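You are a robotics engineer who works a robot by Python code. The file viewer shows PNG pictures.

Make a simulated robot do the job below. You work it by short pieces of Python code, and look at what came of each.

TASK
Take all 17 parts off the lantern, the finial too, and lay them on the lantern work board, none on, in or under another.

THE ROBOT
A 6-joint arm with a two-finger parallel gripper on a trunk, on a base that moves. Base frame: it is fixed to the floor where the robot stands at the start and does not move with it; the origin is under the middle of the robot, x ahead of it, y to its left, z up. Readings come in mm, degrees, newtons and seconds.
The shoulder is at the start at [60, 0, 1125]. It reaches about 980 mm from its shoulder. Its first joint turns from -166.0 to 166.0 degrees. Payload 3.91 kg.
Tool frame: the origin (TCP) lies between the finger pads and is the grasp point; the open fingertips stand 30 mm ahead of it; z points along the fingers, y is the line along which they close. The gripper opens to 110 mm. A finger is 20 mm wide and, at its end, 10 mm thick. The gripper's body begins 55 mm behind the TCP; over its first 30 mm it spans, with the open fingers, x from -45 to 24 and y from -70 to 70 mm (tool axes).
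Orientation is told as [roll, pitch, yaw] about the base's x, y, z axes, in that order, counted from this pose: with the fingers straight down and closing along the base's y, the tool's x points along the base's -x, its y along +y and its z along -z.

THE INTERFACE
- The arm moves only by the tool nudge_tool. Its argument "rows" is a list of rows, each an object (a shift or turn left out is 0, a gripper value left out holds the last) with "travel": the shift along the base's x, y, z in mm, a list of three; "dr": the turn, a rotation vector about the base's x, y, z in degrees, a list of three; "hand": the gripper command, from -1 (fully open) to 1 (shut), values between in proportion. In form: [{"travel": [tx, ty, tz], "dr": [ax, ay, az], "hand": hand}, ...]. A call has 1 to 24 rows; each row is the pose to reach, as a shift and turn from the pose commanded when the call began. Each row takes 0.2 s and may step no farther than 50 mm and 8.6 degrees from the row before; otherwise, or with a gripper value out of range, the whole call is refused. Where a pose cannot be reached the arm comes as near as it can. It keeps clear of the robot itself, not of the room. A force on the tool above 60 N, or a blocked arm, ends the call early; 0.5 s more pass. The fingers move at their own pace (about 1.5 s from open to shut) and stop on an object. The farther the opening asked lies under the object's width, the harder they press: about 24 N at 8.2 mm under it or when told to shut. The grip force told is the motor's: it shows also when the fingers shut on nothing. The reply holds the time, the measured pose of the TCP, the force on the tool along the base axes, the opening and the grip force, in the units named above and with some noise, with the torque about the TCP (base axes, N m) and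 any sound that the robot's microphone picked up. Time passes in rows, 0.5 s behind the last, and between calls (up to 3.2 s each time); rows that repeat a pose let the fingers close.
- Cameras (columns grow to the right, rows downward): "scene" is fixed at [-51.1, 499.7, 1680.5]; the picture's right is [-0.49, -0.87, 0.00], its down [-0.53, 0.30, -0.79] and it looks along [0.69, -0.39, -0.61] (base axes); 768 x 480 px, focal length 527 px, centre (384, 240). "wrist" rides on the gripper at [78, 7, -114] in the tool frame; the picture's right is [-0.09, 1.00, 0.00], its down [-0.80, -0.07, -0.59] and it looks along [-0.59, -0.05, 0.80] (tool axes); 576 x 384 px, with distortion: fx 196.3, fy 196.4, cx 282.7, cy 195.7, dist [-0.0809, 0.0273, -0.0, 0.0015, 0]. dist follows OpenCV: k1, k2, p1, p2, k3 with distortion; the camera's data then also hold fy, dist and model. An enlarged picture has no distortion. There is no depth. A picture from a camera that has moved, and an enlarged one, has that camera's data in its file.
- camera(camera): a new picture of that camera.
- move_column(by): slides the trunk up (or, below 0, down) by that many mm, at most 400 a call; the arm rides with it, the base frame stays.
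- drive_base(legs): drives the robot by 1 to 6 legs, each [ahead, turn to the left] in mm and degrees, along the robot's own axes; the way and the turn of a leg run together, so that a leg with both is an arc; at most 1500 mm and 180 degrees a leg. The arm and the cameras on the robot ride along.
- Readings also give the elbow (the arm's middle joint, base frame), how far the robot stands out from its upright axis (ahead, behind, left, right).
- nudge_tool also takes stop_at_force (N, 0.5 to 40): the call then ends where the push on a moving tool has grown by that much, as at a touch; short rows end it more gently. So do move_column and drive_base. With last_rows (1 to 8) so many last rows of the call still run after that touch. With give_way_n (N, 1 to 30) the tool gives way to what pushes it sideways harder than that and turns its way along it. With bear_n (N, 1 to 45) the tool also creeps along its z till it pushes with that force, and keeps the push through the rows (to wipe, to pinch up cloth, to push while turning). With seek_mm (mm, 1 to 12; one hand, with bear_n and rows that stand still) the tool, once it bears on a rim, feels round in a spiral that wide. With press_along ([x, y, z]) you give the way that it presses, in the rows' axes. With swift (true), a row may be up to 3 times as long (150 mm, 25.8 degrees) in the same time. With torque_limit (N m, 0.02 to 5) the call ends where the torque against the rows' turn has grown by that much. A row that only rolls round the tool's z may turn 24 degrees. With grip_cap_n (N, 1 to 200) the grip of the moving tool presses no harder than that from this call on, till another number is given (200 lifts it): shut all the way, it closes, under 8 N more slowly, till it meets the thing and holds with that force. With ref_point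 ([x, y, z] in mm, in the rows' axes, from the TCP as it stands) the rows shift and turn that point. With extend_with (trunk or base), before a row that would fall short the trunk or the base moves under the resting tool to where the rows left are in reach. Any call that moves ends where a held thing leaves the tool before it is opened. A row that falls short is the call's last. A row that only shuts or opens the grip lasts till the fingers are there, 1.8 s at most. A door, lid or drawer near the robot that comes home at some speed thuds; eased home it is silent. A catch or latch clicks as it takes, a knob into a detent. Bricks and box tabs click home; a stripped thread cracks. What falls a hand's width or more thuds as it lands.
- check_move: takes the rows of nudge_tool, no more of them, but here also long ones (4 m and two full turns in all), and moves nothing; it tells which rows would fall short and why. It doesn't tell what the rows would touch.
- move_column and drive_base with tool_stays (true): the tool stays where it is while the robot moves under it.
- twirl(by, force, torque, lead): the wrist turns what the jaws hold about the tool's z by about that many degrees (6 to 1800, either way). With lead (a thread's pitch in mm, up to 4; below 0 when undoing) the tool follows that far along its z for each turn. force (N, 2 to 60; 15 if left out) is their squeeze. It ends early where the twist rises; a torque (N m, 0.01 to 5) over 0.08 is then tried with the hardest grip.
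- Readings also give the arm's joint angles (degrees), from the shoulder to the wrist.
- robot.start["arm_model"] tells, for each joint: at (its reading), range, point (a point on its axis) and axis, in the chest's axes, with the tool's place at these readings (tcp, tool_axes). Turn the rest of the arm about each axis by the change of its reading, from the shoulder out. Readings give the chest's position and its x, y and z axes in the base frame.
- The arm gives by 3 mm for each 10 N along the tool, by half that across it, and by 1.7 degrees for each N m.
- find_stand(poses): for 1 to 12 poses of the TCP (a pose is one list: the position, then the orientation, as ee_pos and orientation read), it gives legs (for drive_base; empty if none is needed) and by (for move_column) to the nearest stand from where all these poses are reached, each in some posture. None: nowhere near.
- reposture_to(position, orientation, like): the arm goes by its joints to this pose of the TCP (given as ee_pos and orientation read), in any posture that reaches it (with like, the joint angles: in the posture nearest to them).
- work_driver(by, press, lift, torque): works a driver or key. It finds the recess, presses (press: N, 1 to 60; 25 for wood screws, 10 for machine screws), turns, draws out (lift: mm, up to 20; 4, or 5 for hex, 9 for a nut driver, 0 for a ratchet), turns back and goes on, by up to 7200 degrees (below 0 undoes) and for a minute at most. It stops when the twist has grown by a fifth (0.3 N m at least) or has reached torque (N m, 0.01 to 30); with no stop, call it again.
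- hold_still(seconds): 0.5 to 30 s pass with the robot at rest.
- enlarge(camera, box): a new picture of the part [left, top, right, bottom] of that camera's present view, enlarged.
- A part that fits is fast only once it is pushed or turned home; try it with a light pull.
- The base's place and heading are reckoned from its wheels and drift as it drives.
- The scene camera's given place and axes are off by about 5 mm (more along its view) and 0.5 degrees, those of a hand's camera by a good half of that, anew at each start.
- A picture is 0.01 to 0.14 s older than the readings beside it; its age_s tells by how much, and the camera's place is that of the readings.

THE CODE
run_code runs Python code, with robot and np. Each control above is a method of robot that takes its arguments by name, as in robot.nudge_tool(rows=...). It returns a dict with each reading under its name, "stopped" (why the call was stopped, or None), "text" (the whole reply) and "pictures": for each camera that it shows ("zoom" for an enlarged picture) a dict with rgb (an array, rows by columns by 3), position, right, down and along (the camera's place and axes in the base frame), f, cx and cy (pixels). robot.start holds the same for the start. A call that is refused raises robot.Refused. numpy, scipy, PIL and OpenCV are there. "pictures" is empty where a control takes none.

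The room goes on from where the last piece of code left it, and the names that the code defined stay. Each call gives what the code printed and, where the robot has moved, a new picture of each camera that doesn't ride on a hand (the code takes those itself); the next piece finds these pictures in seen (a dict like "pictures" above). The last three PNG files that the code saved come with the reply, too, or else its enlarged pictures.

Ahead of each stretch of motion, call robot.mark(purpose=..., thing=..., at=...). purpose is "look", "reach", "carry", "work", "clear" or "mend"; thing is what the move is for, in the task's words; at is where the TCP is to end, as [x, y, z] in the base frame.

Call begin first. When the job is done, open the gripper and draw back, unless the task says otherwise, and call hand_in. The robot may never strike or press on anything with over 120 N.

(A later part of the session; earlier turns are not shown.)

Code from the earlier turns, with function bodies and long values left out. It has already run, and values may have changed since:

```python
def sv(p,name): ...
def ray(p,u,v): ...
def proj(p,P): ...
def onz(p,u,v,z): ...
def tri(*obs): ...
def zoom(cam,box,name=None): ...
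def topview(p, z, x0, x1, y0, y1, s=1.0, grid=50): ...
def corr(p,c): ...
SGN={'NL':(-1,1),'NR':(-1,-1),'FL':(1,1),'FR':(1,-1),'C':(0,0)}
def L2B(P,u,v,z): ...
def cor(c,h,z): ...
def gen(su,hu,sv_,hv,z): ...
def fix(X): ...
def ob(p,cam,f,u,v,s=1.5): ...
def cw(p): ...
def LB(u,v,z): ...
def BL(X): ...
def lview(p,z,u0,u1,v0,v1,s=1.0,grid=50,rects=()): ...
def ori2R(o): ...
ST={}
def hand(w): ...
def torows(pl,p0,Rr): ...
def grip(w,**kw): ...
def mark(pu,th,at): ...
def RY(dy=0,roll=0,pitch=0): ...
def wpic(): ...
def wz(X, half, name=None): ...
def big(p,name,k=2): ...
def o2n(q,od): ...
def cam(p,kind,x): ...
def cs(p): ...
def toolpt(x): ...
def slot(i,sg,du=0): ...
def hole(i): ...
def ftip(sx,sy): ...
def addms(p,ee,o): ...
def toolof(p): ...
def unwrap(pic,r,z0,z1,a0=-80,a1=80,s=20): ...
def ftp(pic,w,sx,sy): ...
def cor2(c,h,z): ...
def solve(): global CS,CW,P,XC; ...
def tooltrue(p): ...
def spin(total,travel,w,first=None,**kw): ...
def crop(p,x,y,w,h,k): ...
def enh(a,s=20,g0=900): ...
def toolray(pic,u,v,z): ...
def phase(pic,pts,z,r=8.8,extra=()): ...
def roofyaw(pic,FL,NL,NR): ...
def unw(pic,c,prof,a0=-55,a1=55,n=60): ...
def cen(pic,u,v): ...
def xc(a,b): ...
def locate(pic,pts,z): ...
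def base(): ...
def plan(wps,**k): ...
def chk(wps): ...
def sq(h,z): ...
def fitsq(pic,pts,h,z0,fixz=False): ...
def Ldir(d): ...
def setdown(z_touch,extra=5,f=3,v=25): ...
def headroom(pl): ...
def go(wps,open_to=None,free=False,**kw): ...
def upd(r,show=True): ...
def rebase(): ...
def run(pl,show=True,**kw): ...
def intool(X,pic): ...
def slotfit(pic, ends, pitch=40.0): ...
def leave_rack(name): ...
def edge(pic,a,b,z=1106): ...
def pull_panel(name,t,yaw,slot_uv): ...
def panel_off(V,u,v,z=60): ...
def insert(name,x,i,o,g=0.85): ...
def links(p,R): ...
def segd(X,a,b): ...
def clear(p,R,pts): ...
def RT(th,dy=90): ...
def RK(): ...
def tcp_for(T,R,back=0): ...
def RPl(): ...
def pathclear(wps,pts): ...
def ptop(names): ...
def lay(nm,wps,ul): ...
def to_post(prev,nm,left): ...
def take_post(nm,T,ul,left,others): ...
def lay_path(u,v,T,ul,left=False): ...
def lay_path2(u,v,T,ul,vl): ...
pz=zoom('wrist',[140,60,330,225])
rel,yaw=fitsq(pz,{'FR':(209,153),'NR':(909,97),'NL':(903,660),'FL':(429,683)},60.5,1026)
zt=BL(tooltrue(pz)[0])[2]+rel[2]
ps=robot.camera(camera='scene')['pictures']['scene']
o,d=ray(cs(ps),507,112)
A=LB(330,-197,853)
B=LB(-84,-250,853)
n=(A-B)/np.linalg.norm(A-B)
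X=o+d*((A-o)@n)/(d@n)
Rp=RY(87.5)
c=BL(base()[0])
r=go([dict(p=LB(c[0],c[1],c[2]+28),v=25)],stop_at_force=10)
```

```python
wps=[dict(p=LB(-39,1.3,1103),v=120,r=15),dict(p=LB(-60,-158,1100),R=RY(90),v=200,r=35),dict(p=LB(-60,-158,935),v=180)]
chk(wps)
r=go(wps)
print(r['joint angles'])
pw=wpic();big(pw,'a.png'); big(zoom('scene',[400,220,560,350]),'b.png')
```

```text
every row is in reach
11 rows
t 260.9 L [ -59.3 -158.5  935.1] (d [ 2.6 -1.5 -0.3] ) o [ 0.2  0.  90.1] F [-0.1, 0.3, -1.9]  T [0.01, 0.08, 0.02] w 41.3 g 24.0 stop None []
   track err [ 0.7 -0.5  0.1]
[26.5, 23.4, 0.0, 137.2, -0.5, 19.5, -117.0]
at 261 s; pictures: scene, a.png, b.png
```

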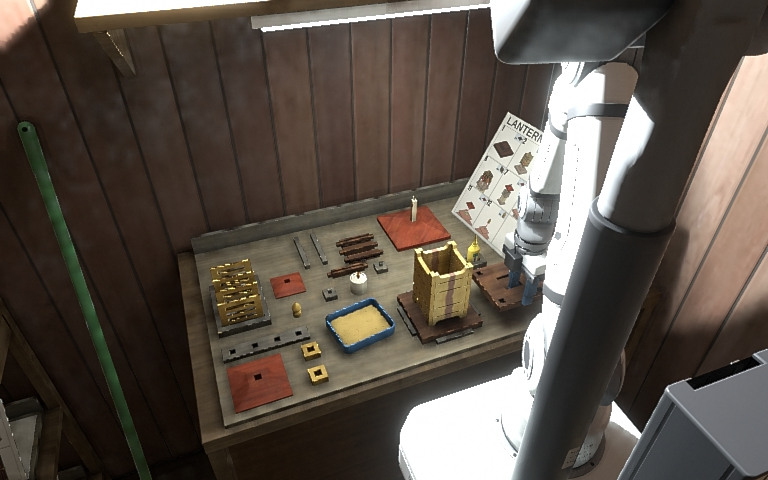

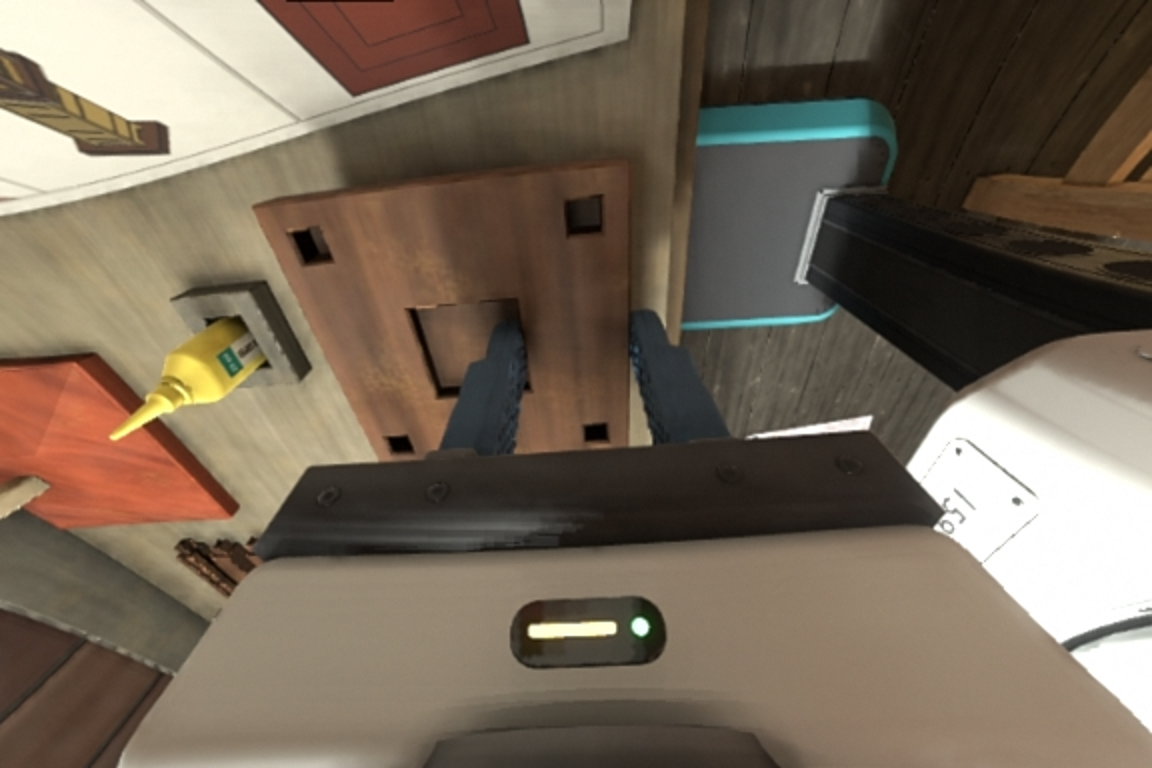

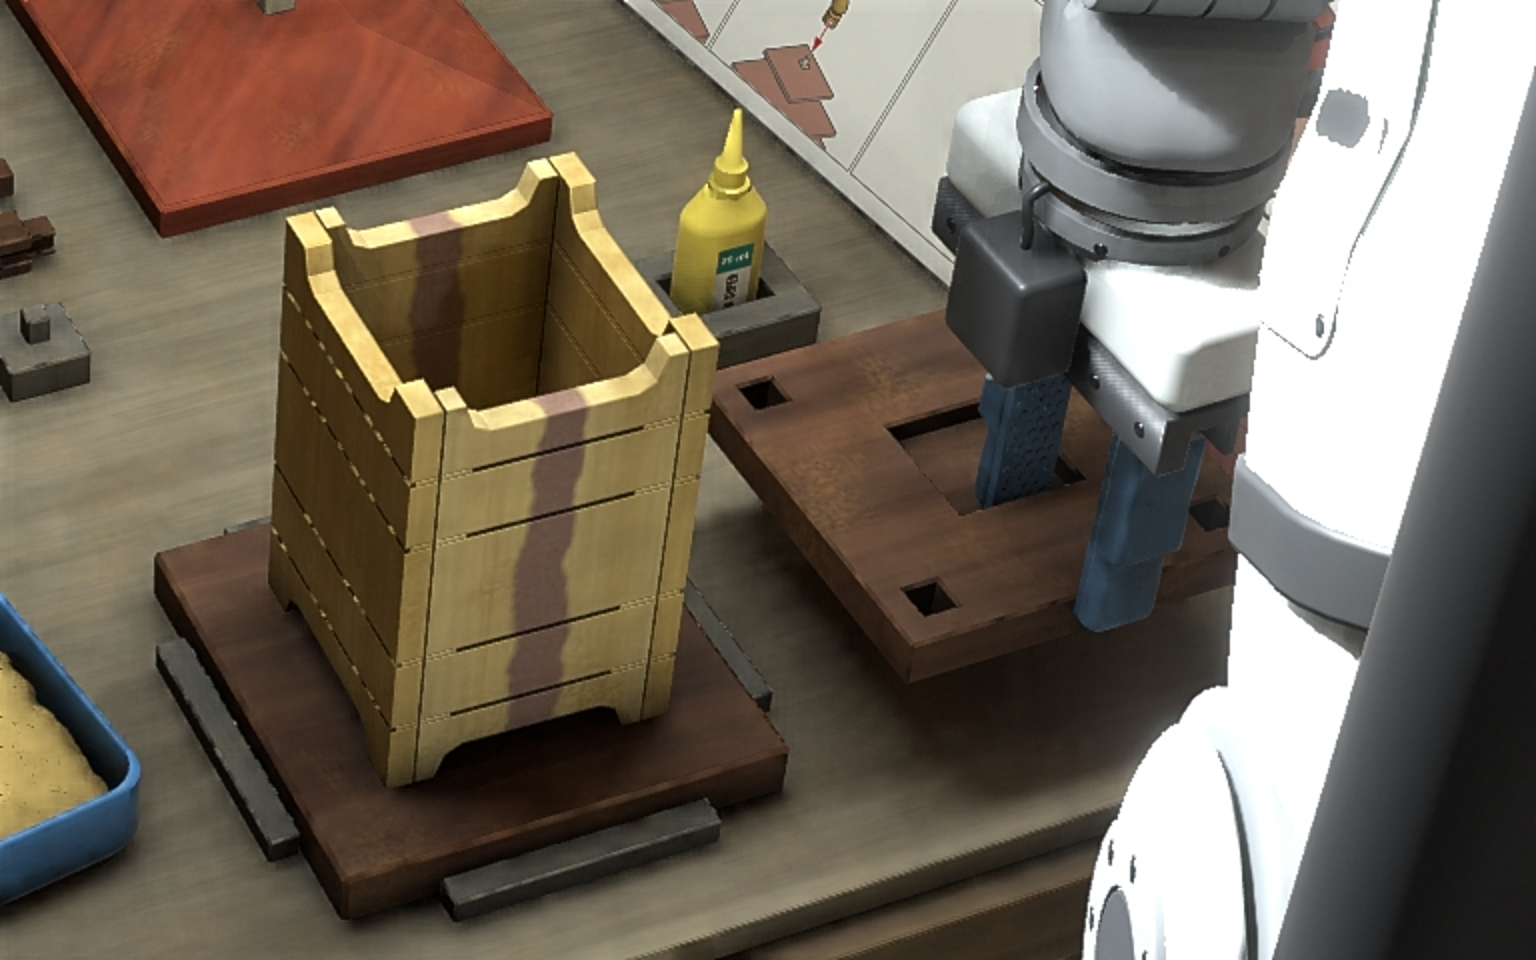

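```python
print(np.array(locate(pw,[(628,40),(450,85),(300,136),(100,198)],853)))
print('board edge',np.array(locate(pw,[(680,60),(668,300)],853)))
print('platform',np.array(locate(pw,[(253,207),(630,163)],911)))
big(zoom('scene',[445,105,565,245]),'a.png')
big(zoom('scene',[465,128,540,203]),'b.png')
```

```text
[[ -88.1 -254.   853. ]
 [ -18.7 -246.4  853. ]
 [  48.7 -236.3  853. ]
 [ 151.9 -222.1  853. ]]
board edge [[-107.9 -246.5  853. ]
 [-109.1 -147.5  853. ]]
platform [[  39.3 -218.7  911. ]
 [ -80.7 -218.9  911. ]]
at 261 s; pictures: a.png, b.png
```

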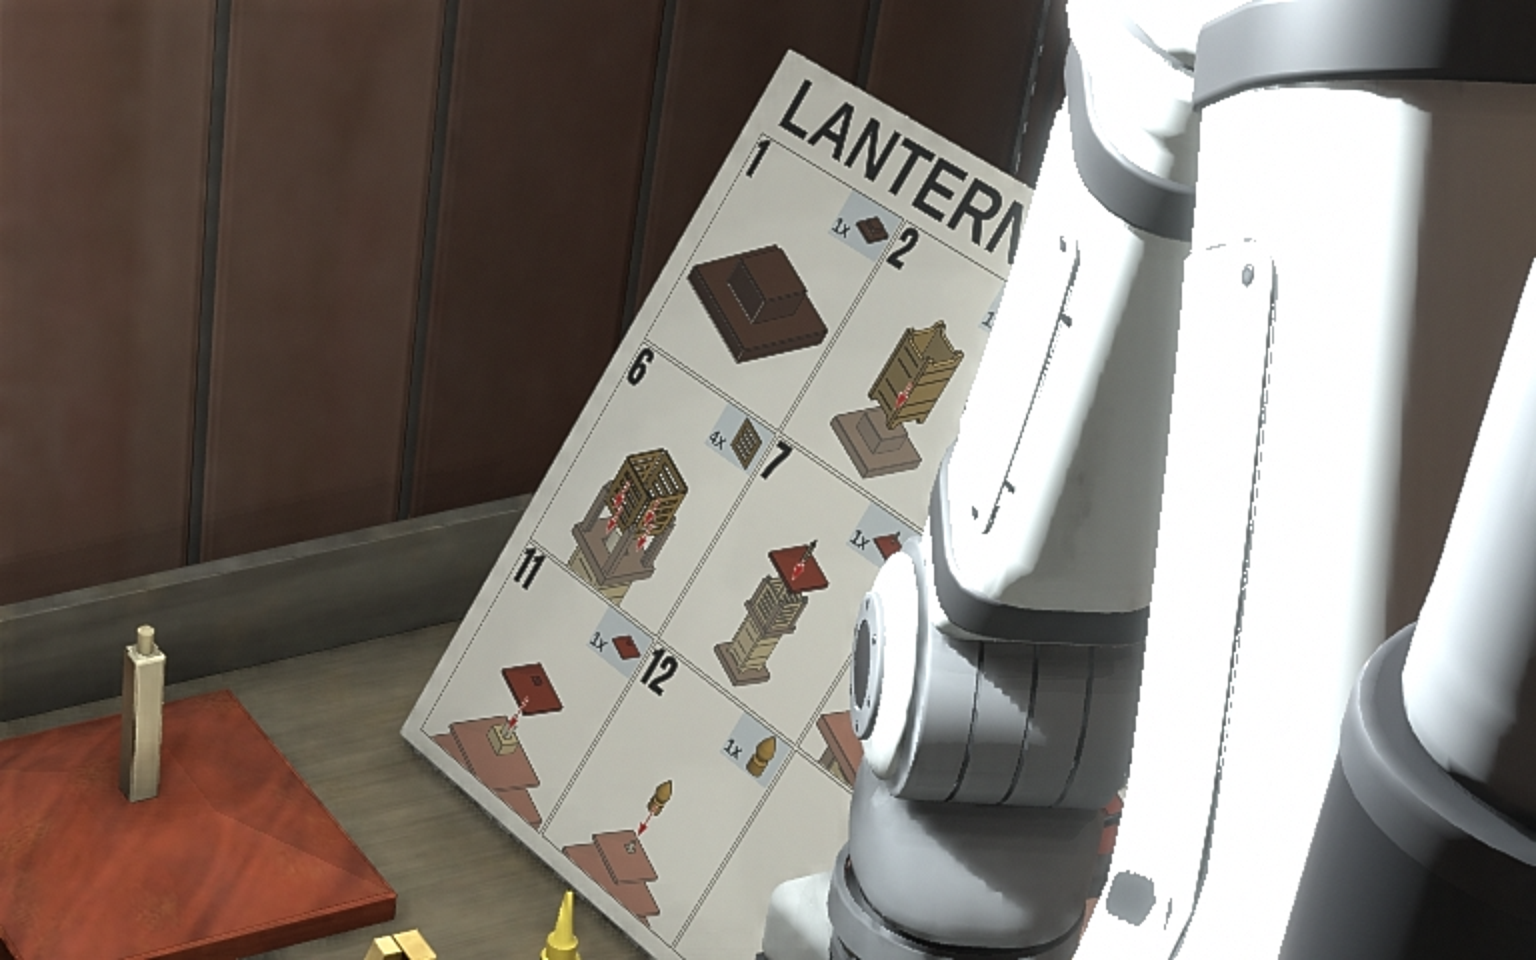

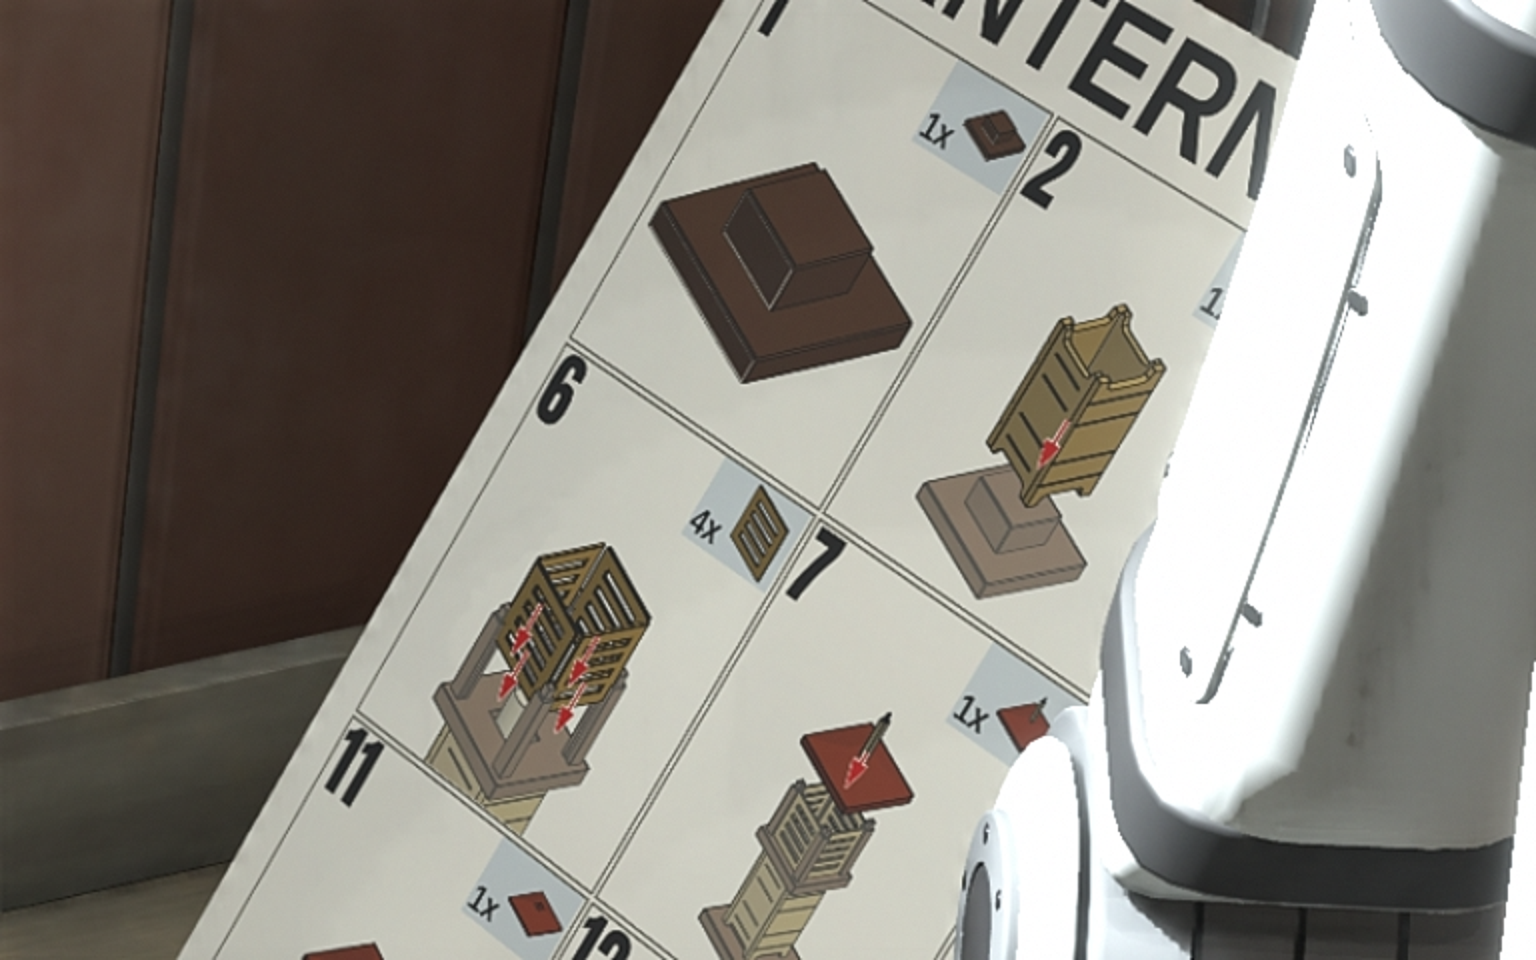

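```python
r=setdown(892,extra=5,f=3.5)
big(zoom('wrist',[110,40,360,225]),'a.png'); big(zoom('scene',[455,260,555,335]),'b.png')
```

```text
10 rows
t 262.6 L [ -59.7 -158.4  914.6] (d [ 3.4  1.2 -0.5] ) o [ 0.2  0.1 90.1] F [-0.4, -0.4, -2.2]  T [0.04, 0.11, 0.0] w 41.3 g 24.2 stop stopped in row 6: the force on the tool changed by as much as was asked; the commanded pose now lies on the row's line, as far along as the tool got []
at 263 s; pictures: scene, a.png, b.png
```

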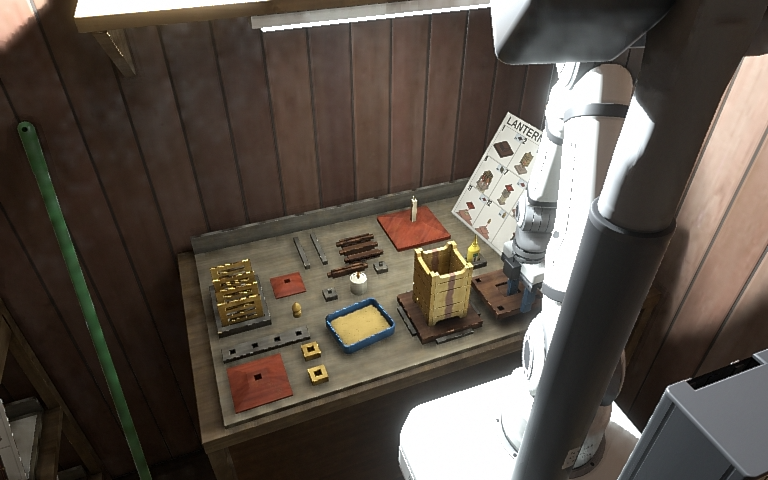

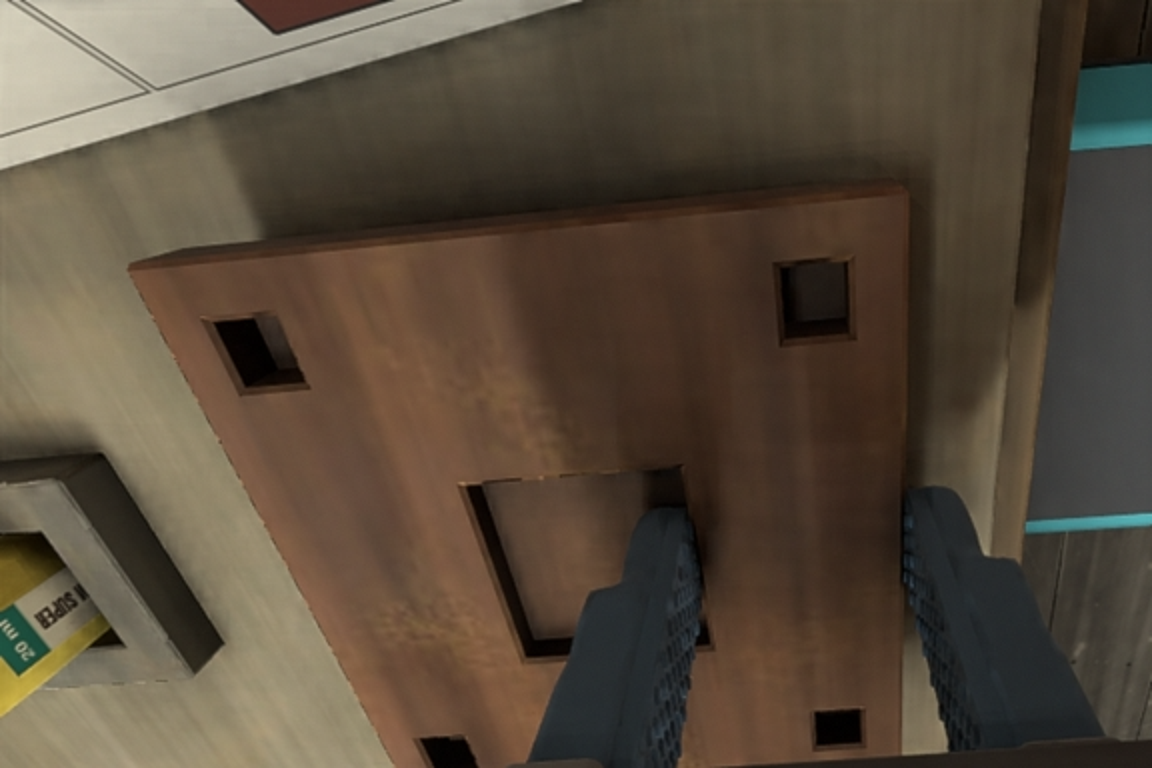

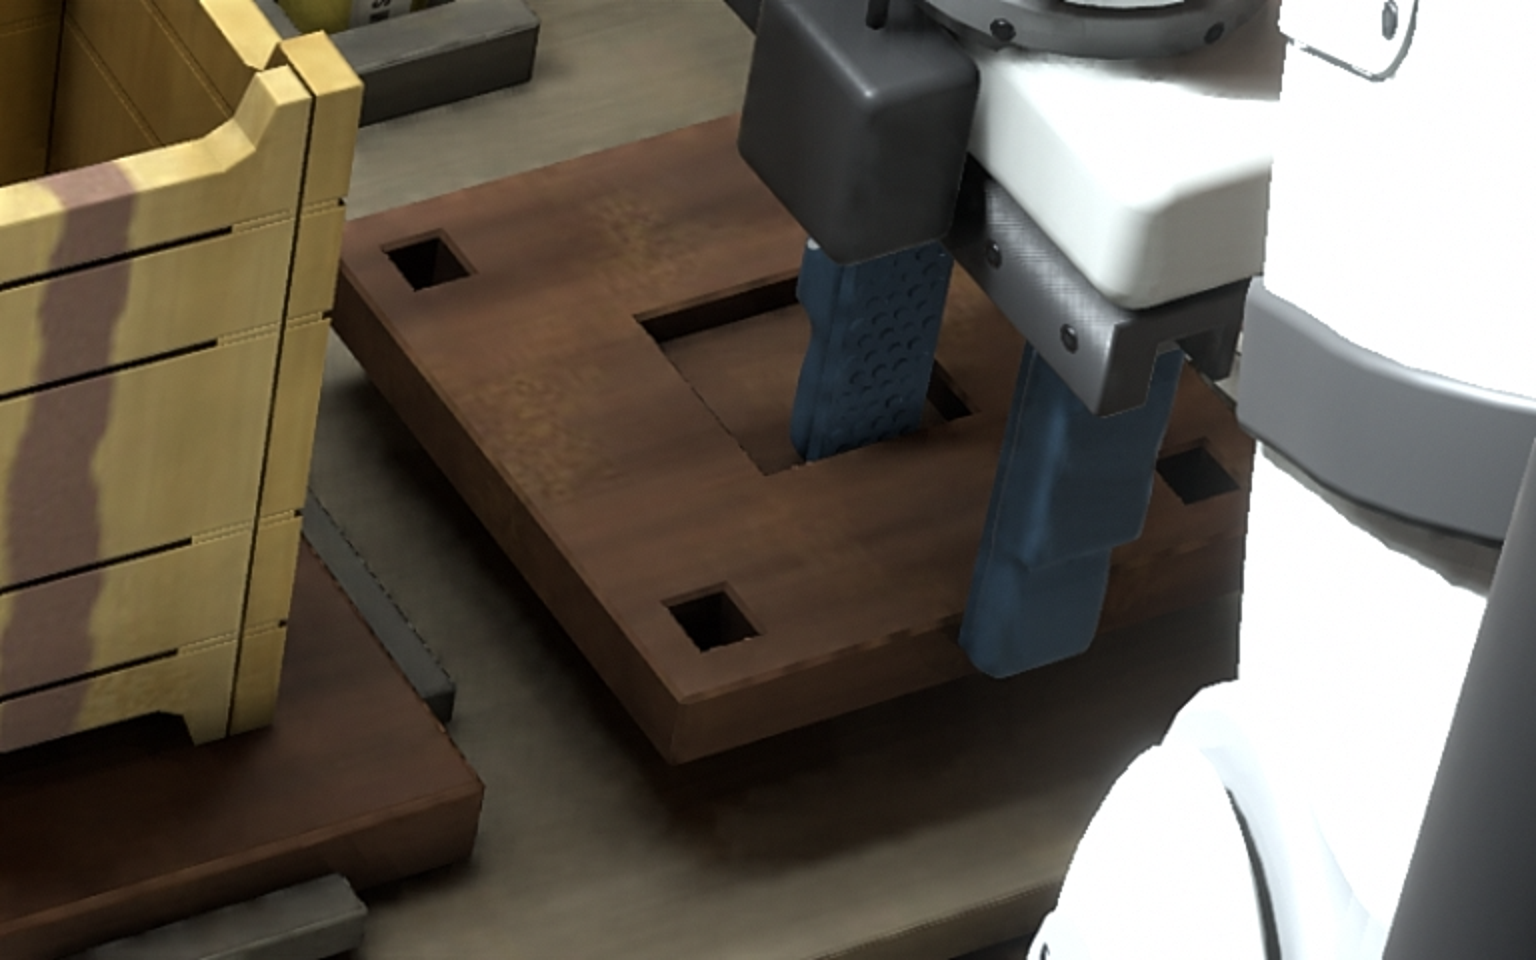

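```python
c=BL(base()[0]);print(c)
mark('clear','platform',LB(c[0],c[1],950))
p0=LB(c[0],c[1],c[2]-1.5)
rows=[(p0,base()[1],0),(p0,base()[1],52)]
```

```text
[ -59.9 -158.1  914.6]
at 263 s; pictures: none, as the robot has not moved
```

```python
Rn=base()[1]
r=run([(p0,Rn,0),(p0,Rn,52)]+plan([dict(p=LB(c[0],c[1],935),w=52,v=120)])[1:])
wps=[dict(p=LB(-58,-156,975),w=60,r=25),dict(p=LB(-25,-105,1068),w=95,r=35),dict(p=LB(1.5,0,1066),R=RY(89),w=106)]
for p,R,w in plan(wps): print(np.round(BL(p)),round(w))
mark('reach','body',LB(1.5,0,988))
r=go(wps)
pw=wpic();big(pw,'a.png'); pz=zoom('wrist',[190,80,380,230]); big(pz,'b.png');big(zoom('scene',[390,210,560,350]),'c.png',1)
```

```text
t 263.9 L [ -60.2 -158.1  935.5] (d [3.5 1.6 0.7] ) o [ 0.1  0.  90.1] F [-0.4, -0.1, 0.0]  T [0.01, -0.01, 0.03] w 52.4 g 0.1 stop None []
   track err [-0.4  0.   0.5]
[ -59. -158.  946.] 54
[ -57. -154.  972.] 60
[ -46. -137. 1010.] 73
[ -32. -115. 1048.] 88
[ -18.  -78. 1067.] 98
[  -8.  -37. 1067.] 102
[  -1.  -10. 1066.] 105
[   2.    0. 1066.] 106
8 rows
t 265.9 L [   3.9    3.4 1065.1] (d [ 2.3 -0.9  0.4] ) o [-0.1  0.2 89.2] F [-0.1, -0.4, 0.5]  T [-0.02, 0.0, 0.0] w 105.6 g 0.1 stop None []
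   track err [ 2.4  3.4 -0.9]
at 266 s; pictures: scene, a.png, b.png, c.png
```

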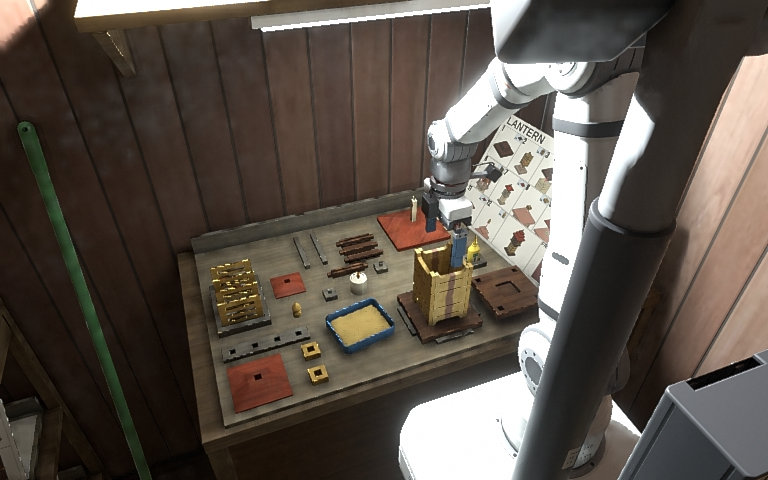

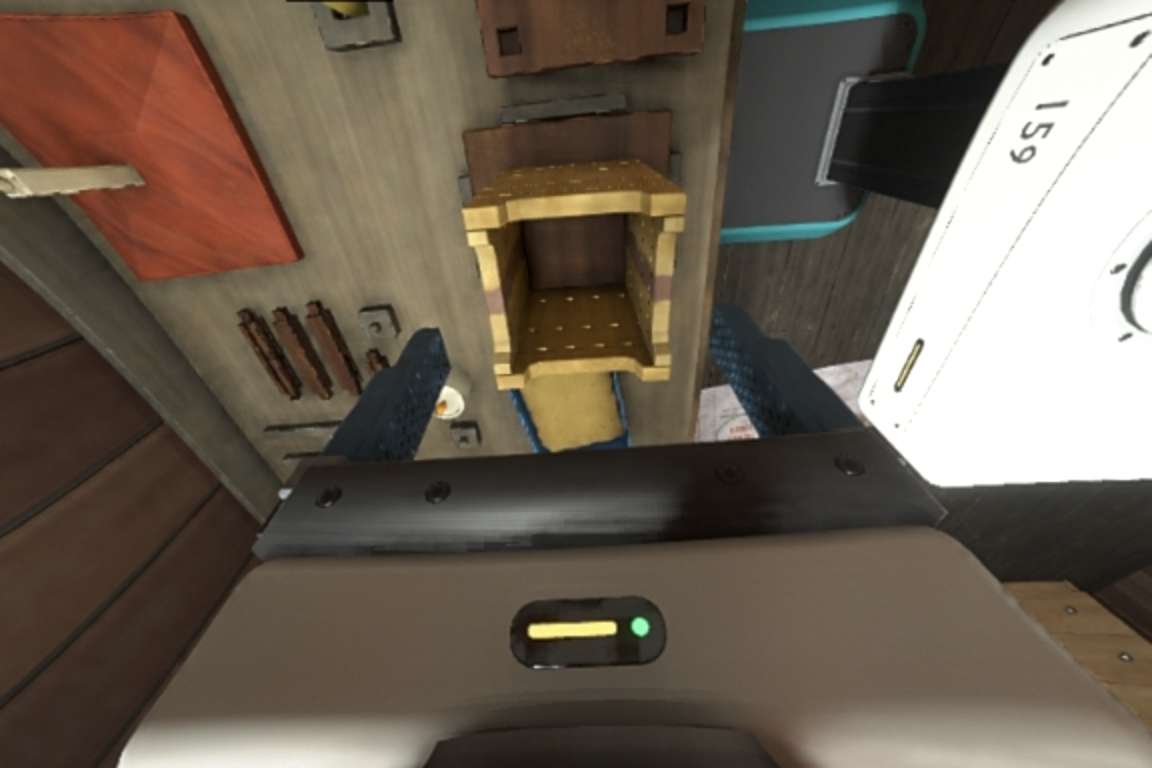

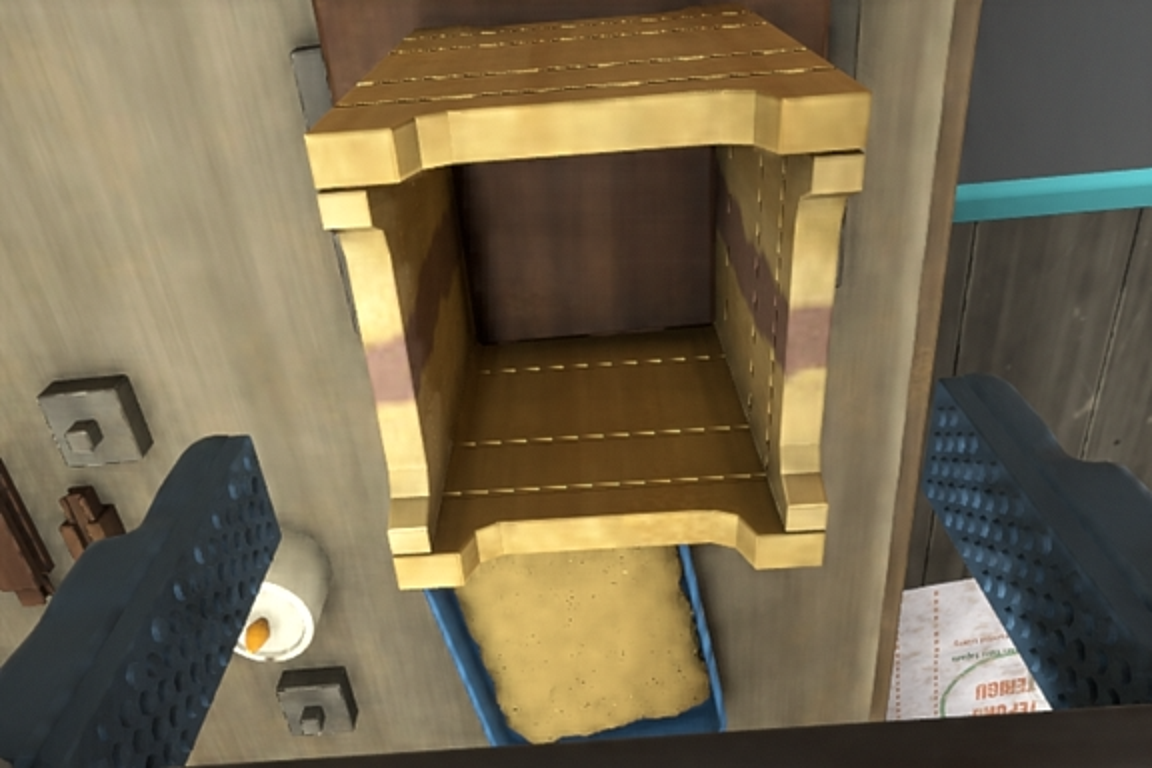

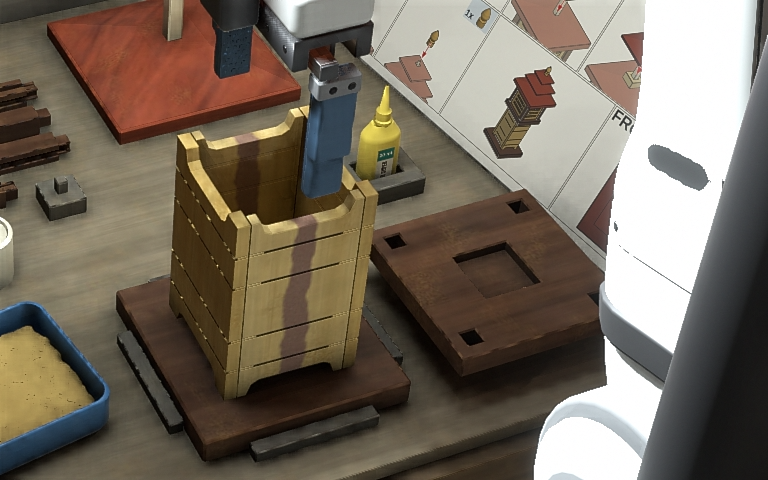

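```python
rel,yaw=fitsq(pz,{'FR':(305,134),'NR':(871,93),'NL':(822,566),'FL':(399,589)},42.7,1011)
for z in (900,905,910,915,920): print(z,np.array(locate(pz,[(478,345),(714,323)],z)).round(1).tolist())
print('roof near edge',np.array(locate(pw,[(178,12),(300,258)],858)))
print('glue holder',np.array(locate(pw,[(322,52),(398,42)],860)))
print('peg',np.array(locate(pw,[(362,307),(392,304)],865)))
print('plat',np.array(locate(pw,[(487,76),(704,52)],890)))
```

```text
centre [   0.8   -0.5 1012.5] yaw -1.8 res 1.5 tool [   2.7    3.7 1064.9] rel [ -1.9  -4.2 -52.4]
900 [[35.9, 35.3, 900.0], [-33.1, 35.5, 900.0]]
905 [[35.3, 33.4, 905.0], [-32.5, 33.5, 905.0]]
910 [[34.6, 31.4, 910.0], [-31.9, 31.5, 910.0]]
915 [[33.9, 29.4, 915.0], [-31.3, 29.5, 915.0]]
920 [[33.3, 27.4, 920.0], [-30.7, 27.6, 920.0]]
roof near edge [[ 226.2 -144.3  858. ]
 [ 226.7    2.2  858. ]]
glue holder [[ 148.6 -120.1  860. ]
 [  99.3 -119.2  860. ]]
peg [[187.   47.6 865. ]
 [159.7  47.9 865. ]]
plat [[ 43.2 -93.9 890. ]
 [-80.6 -92.8 890. ]]
at 266 s; pictures: none, as the robot has not moved
```

```python
r=go([dict(p=LB(2,-0.5,990),R=RY(88.2),w=102,v=140)])
assert not r['stopped']
r=grip(0); assert 80<r['grip_width']<90
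c=BL(base()[0])
mark('carry','body',LB(154,-36,973))
r=go([dict(p=LB(c[0],c[1],c[2]+56),v=50)],stop_at_force=12)
big(wpic(),'a.png'); big(zoom('scene',[375,200,525,350]),'b.png')
```

```text
5 rows
t 267.3 L [  1.2  -0.2 989.5] (d [ 3.9 -1.1  1.5] ) o [-0.1  0.1 88.6] F [0.0, 0.1, -0.2]  T [0.0, -0.02, -0.01] w 102.7 g 0.1 stop None []
   track err [-0.8  0.3 -0.5]
t 268.5 L [  1.8  -0.2 989.2] (d [ 2.8 -2.  -0.6] ) o [-0.   0.  88.3] F [-0.4, -0.7, 0.5] [0.19, 0.03, 0.1] T [-0.01, -0.02, -0.01] w 87.7 g 24.0 stop None []
6 rows
t 271.1 L [   3.    -0.8 1044.8] (d [ 3.1 -0.6 -0.6] ) o [-0.   0.1 88.3] F [0.2, 0.6, -3.0]  T [0.0, -0.04, 0.0] w 87.7 g 23.8 stop None []
   track err [ 1.2 -0.3 -1.1]
at 271 s; pictures: scene, a.png, b.png
```

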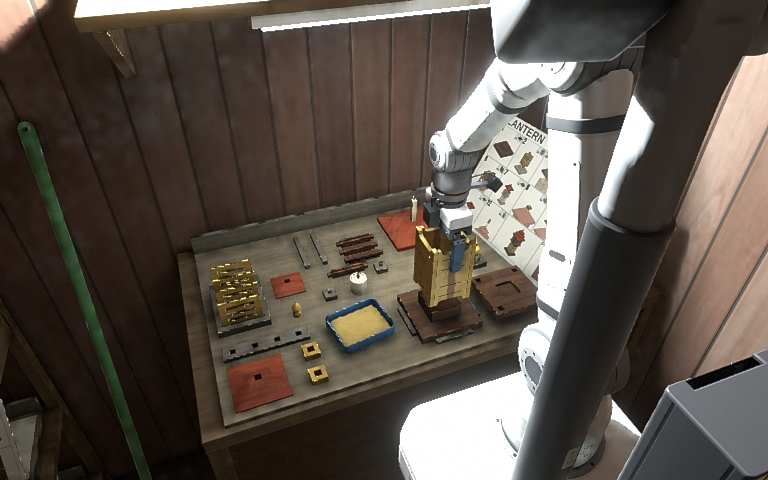

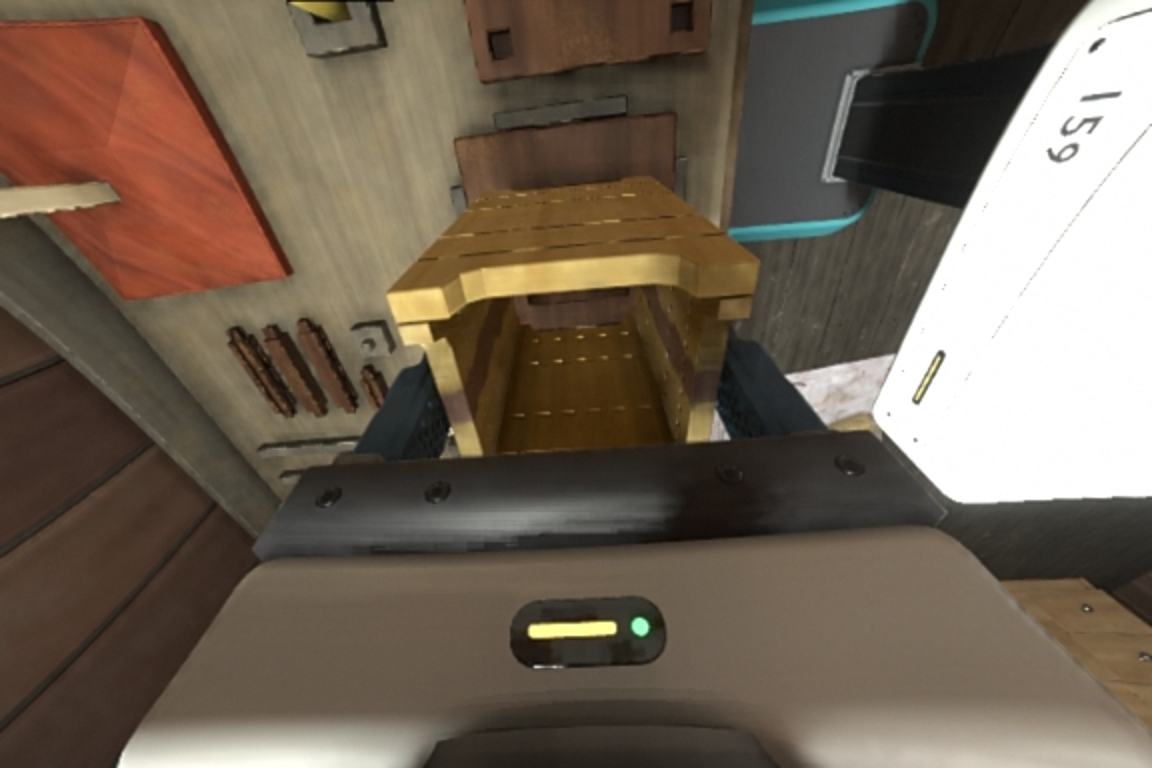

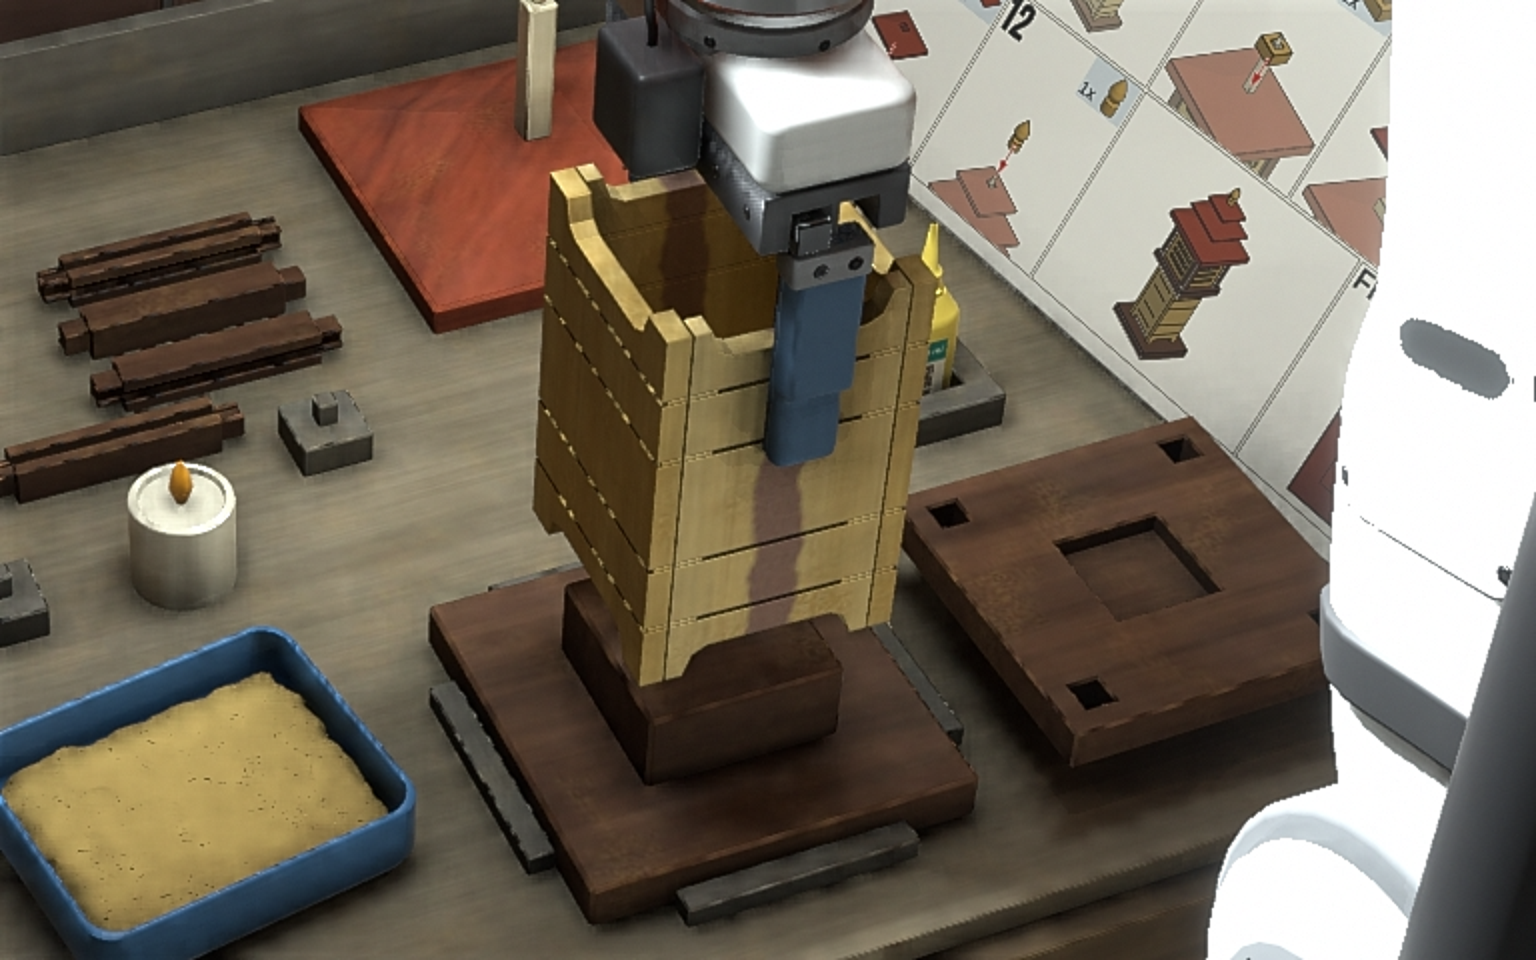

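```python
wps=[dict(p=LB(154,-36,1050),R=RY(90),v=200,r=25),dict(p=LB(154,-36,986),v=130)]
chk(wps)
r=go(wps); assert not r['stopped']
r=setdown(972,extra=7,f=4.5)
big(wpic(),'a.png'); big(zoom('scene',[360,190,520,340]),'b.png')
```

```text
every row is in reach
8 rows
t 273.3 L [152.4 -36.8 984.9] (d [4.1 0.4 0.3] ) o [ 0.   0.1 90.3] F [0.4, 0.2, -1.7]  T [-0.04, 0.03, -0.03] w 87.7 g 24.2 stop None []
   track err [-1.6 -0.8 -1.1]
5 rows
t 274.9 L [154.6 -36.9 970.8] (d [ 3.8  1.6 -0.8] ) o [ 0.1  0.  90.4] F [-0.6, 0.7, -0.6]  T [0.04, -0.03, 0.02] w 87.7 g 23.8 stop stopped in row 5: the force on the tool changed by as much as was asked; the commanded pose now lies on the row's line, as far along as the tool got []
at 275 s; pictures: scene, a.png, b.png
```

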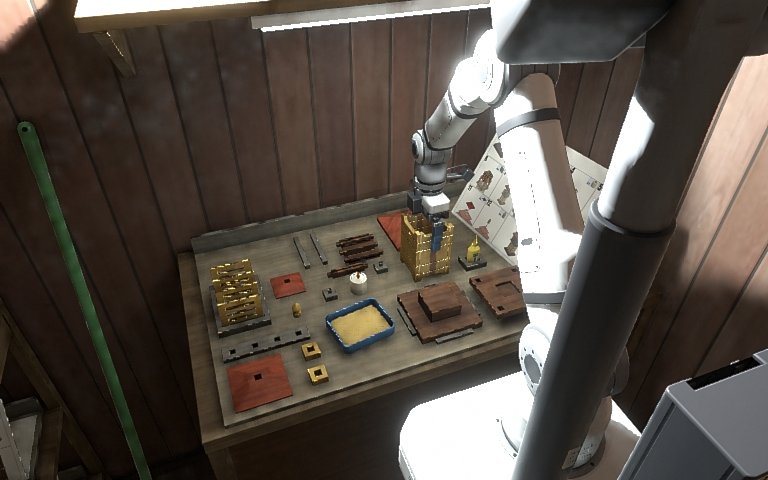

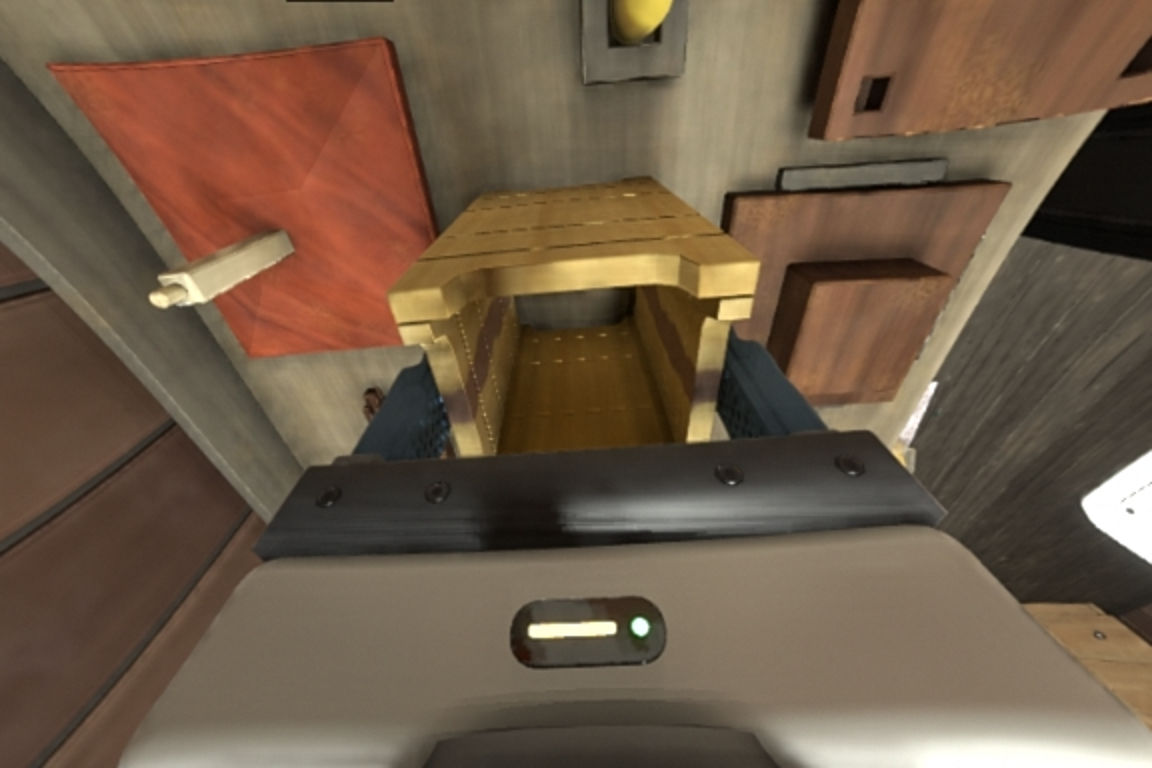

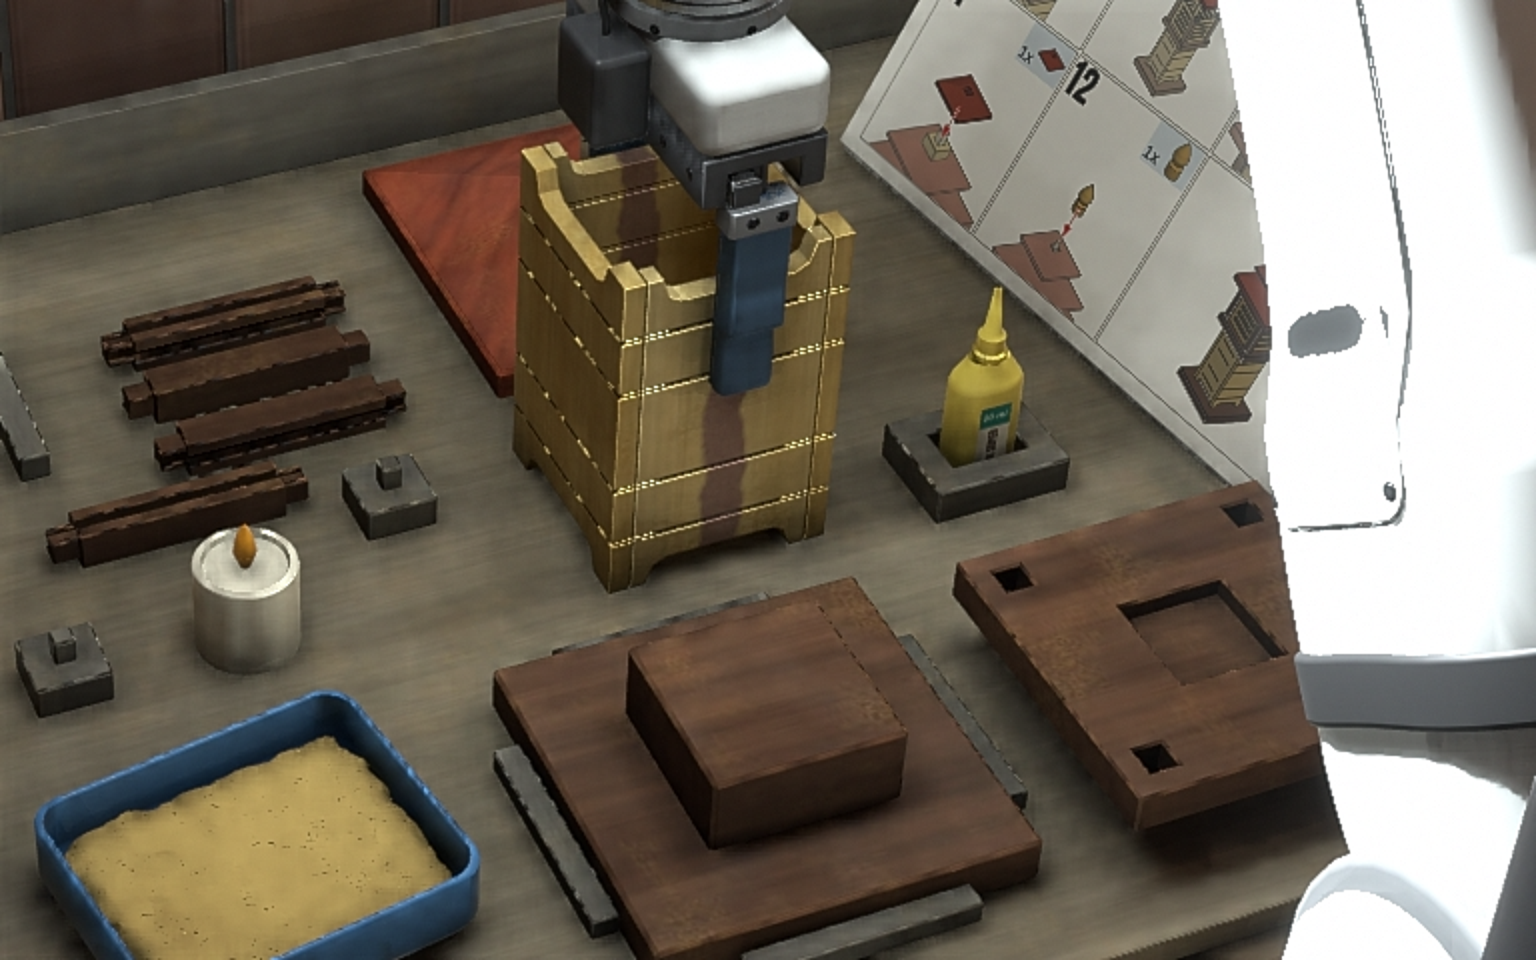

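```python
c=BL(base()[0])
end=LB(0,-20,1135)
mark('clear','body',end)
wps=[dict(p=LB(c[0],c[1],1062),v=150,r=18,w=106),dict(p=end,v=220,w=110)]
ST['cmdw']=106
for p,R,w in plan(wps): print(np.round(BL(p)),round(w))
chk(wps)
r=go(wps,open_to=106)
big(wpic(),'a.png'); big(zoom('scene',[190,185,390,430]),'b.png'); big(zoom('scene',[340,185,570,360]),'c.png')
```

```text
[154. -36. 982.] 106
[ 154.  -36. 1008.] 106
[ 154.  -36. 1037.] 106
[ 145.  -35. 1064.] 106
[ 110.  -32. 1083.] 107
[  72.  -28. 1101.] 108
[  34.  -24. 1119.] 109
[  10.  -21. 1130.] 110
[   0.  -20. 1135.] 110
every row is in reach
10 rows
t 277.7 L [   0.2  -19.  1135.1] (d [ 2.6 -0.8  2.1] ) o [-0.  -0.  90.5] F [1.1, 0.5, 0.3]  T [0.0, -0.01, 0.0] w 110.0 g 0.0 stop None []
   track err [0.2 1.  0.1]
at 278 s; pictures: scene, a.png, b.png, c.png
```

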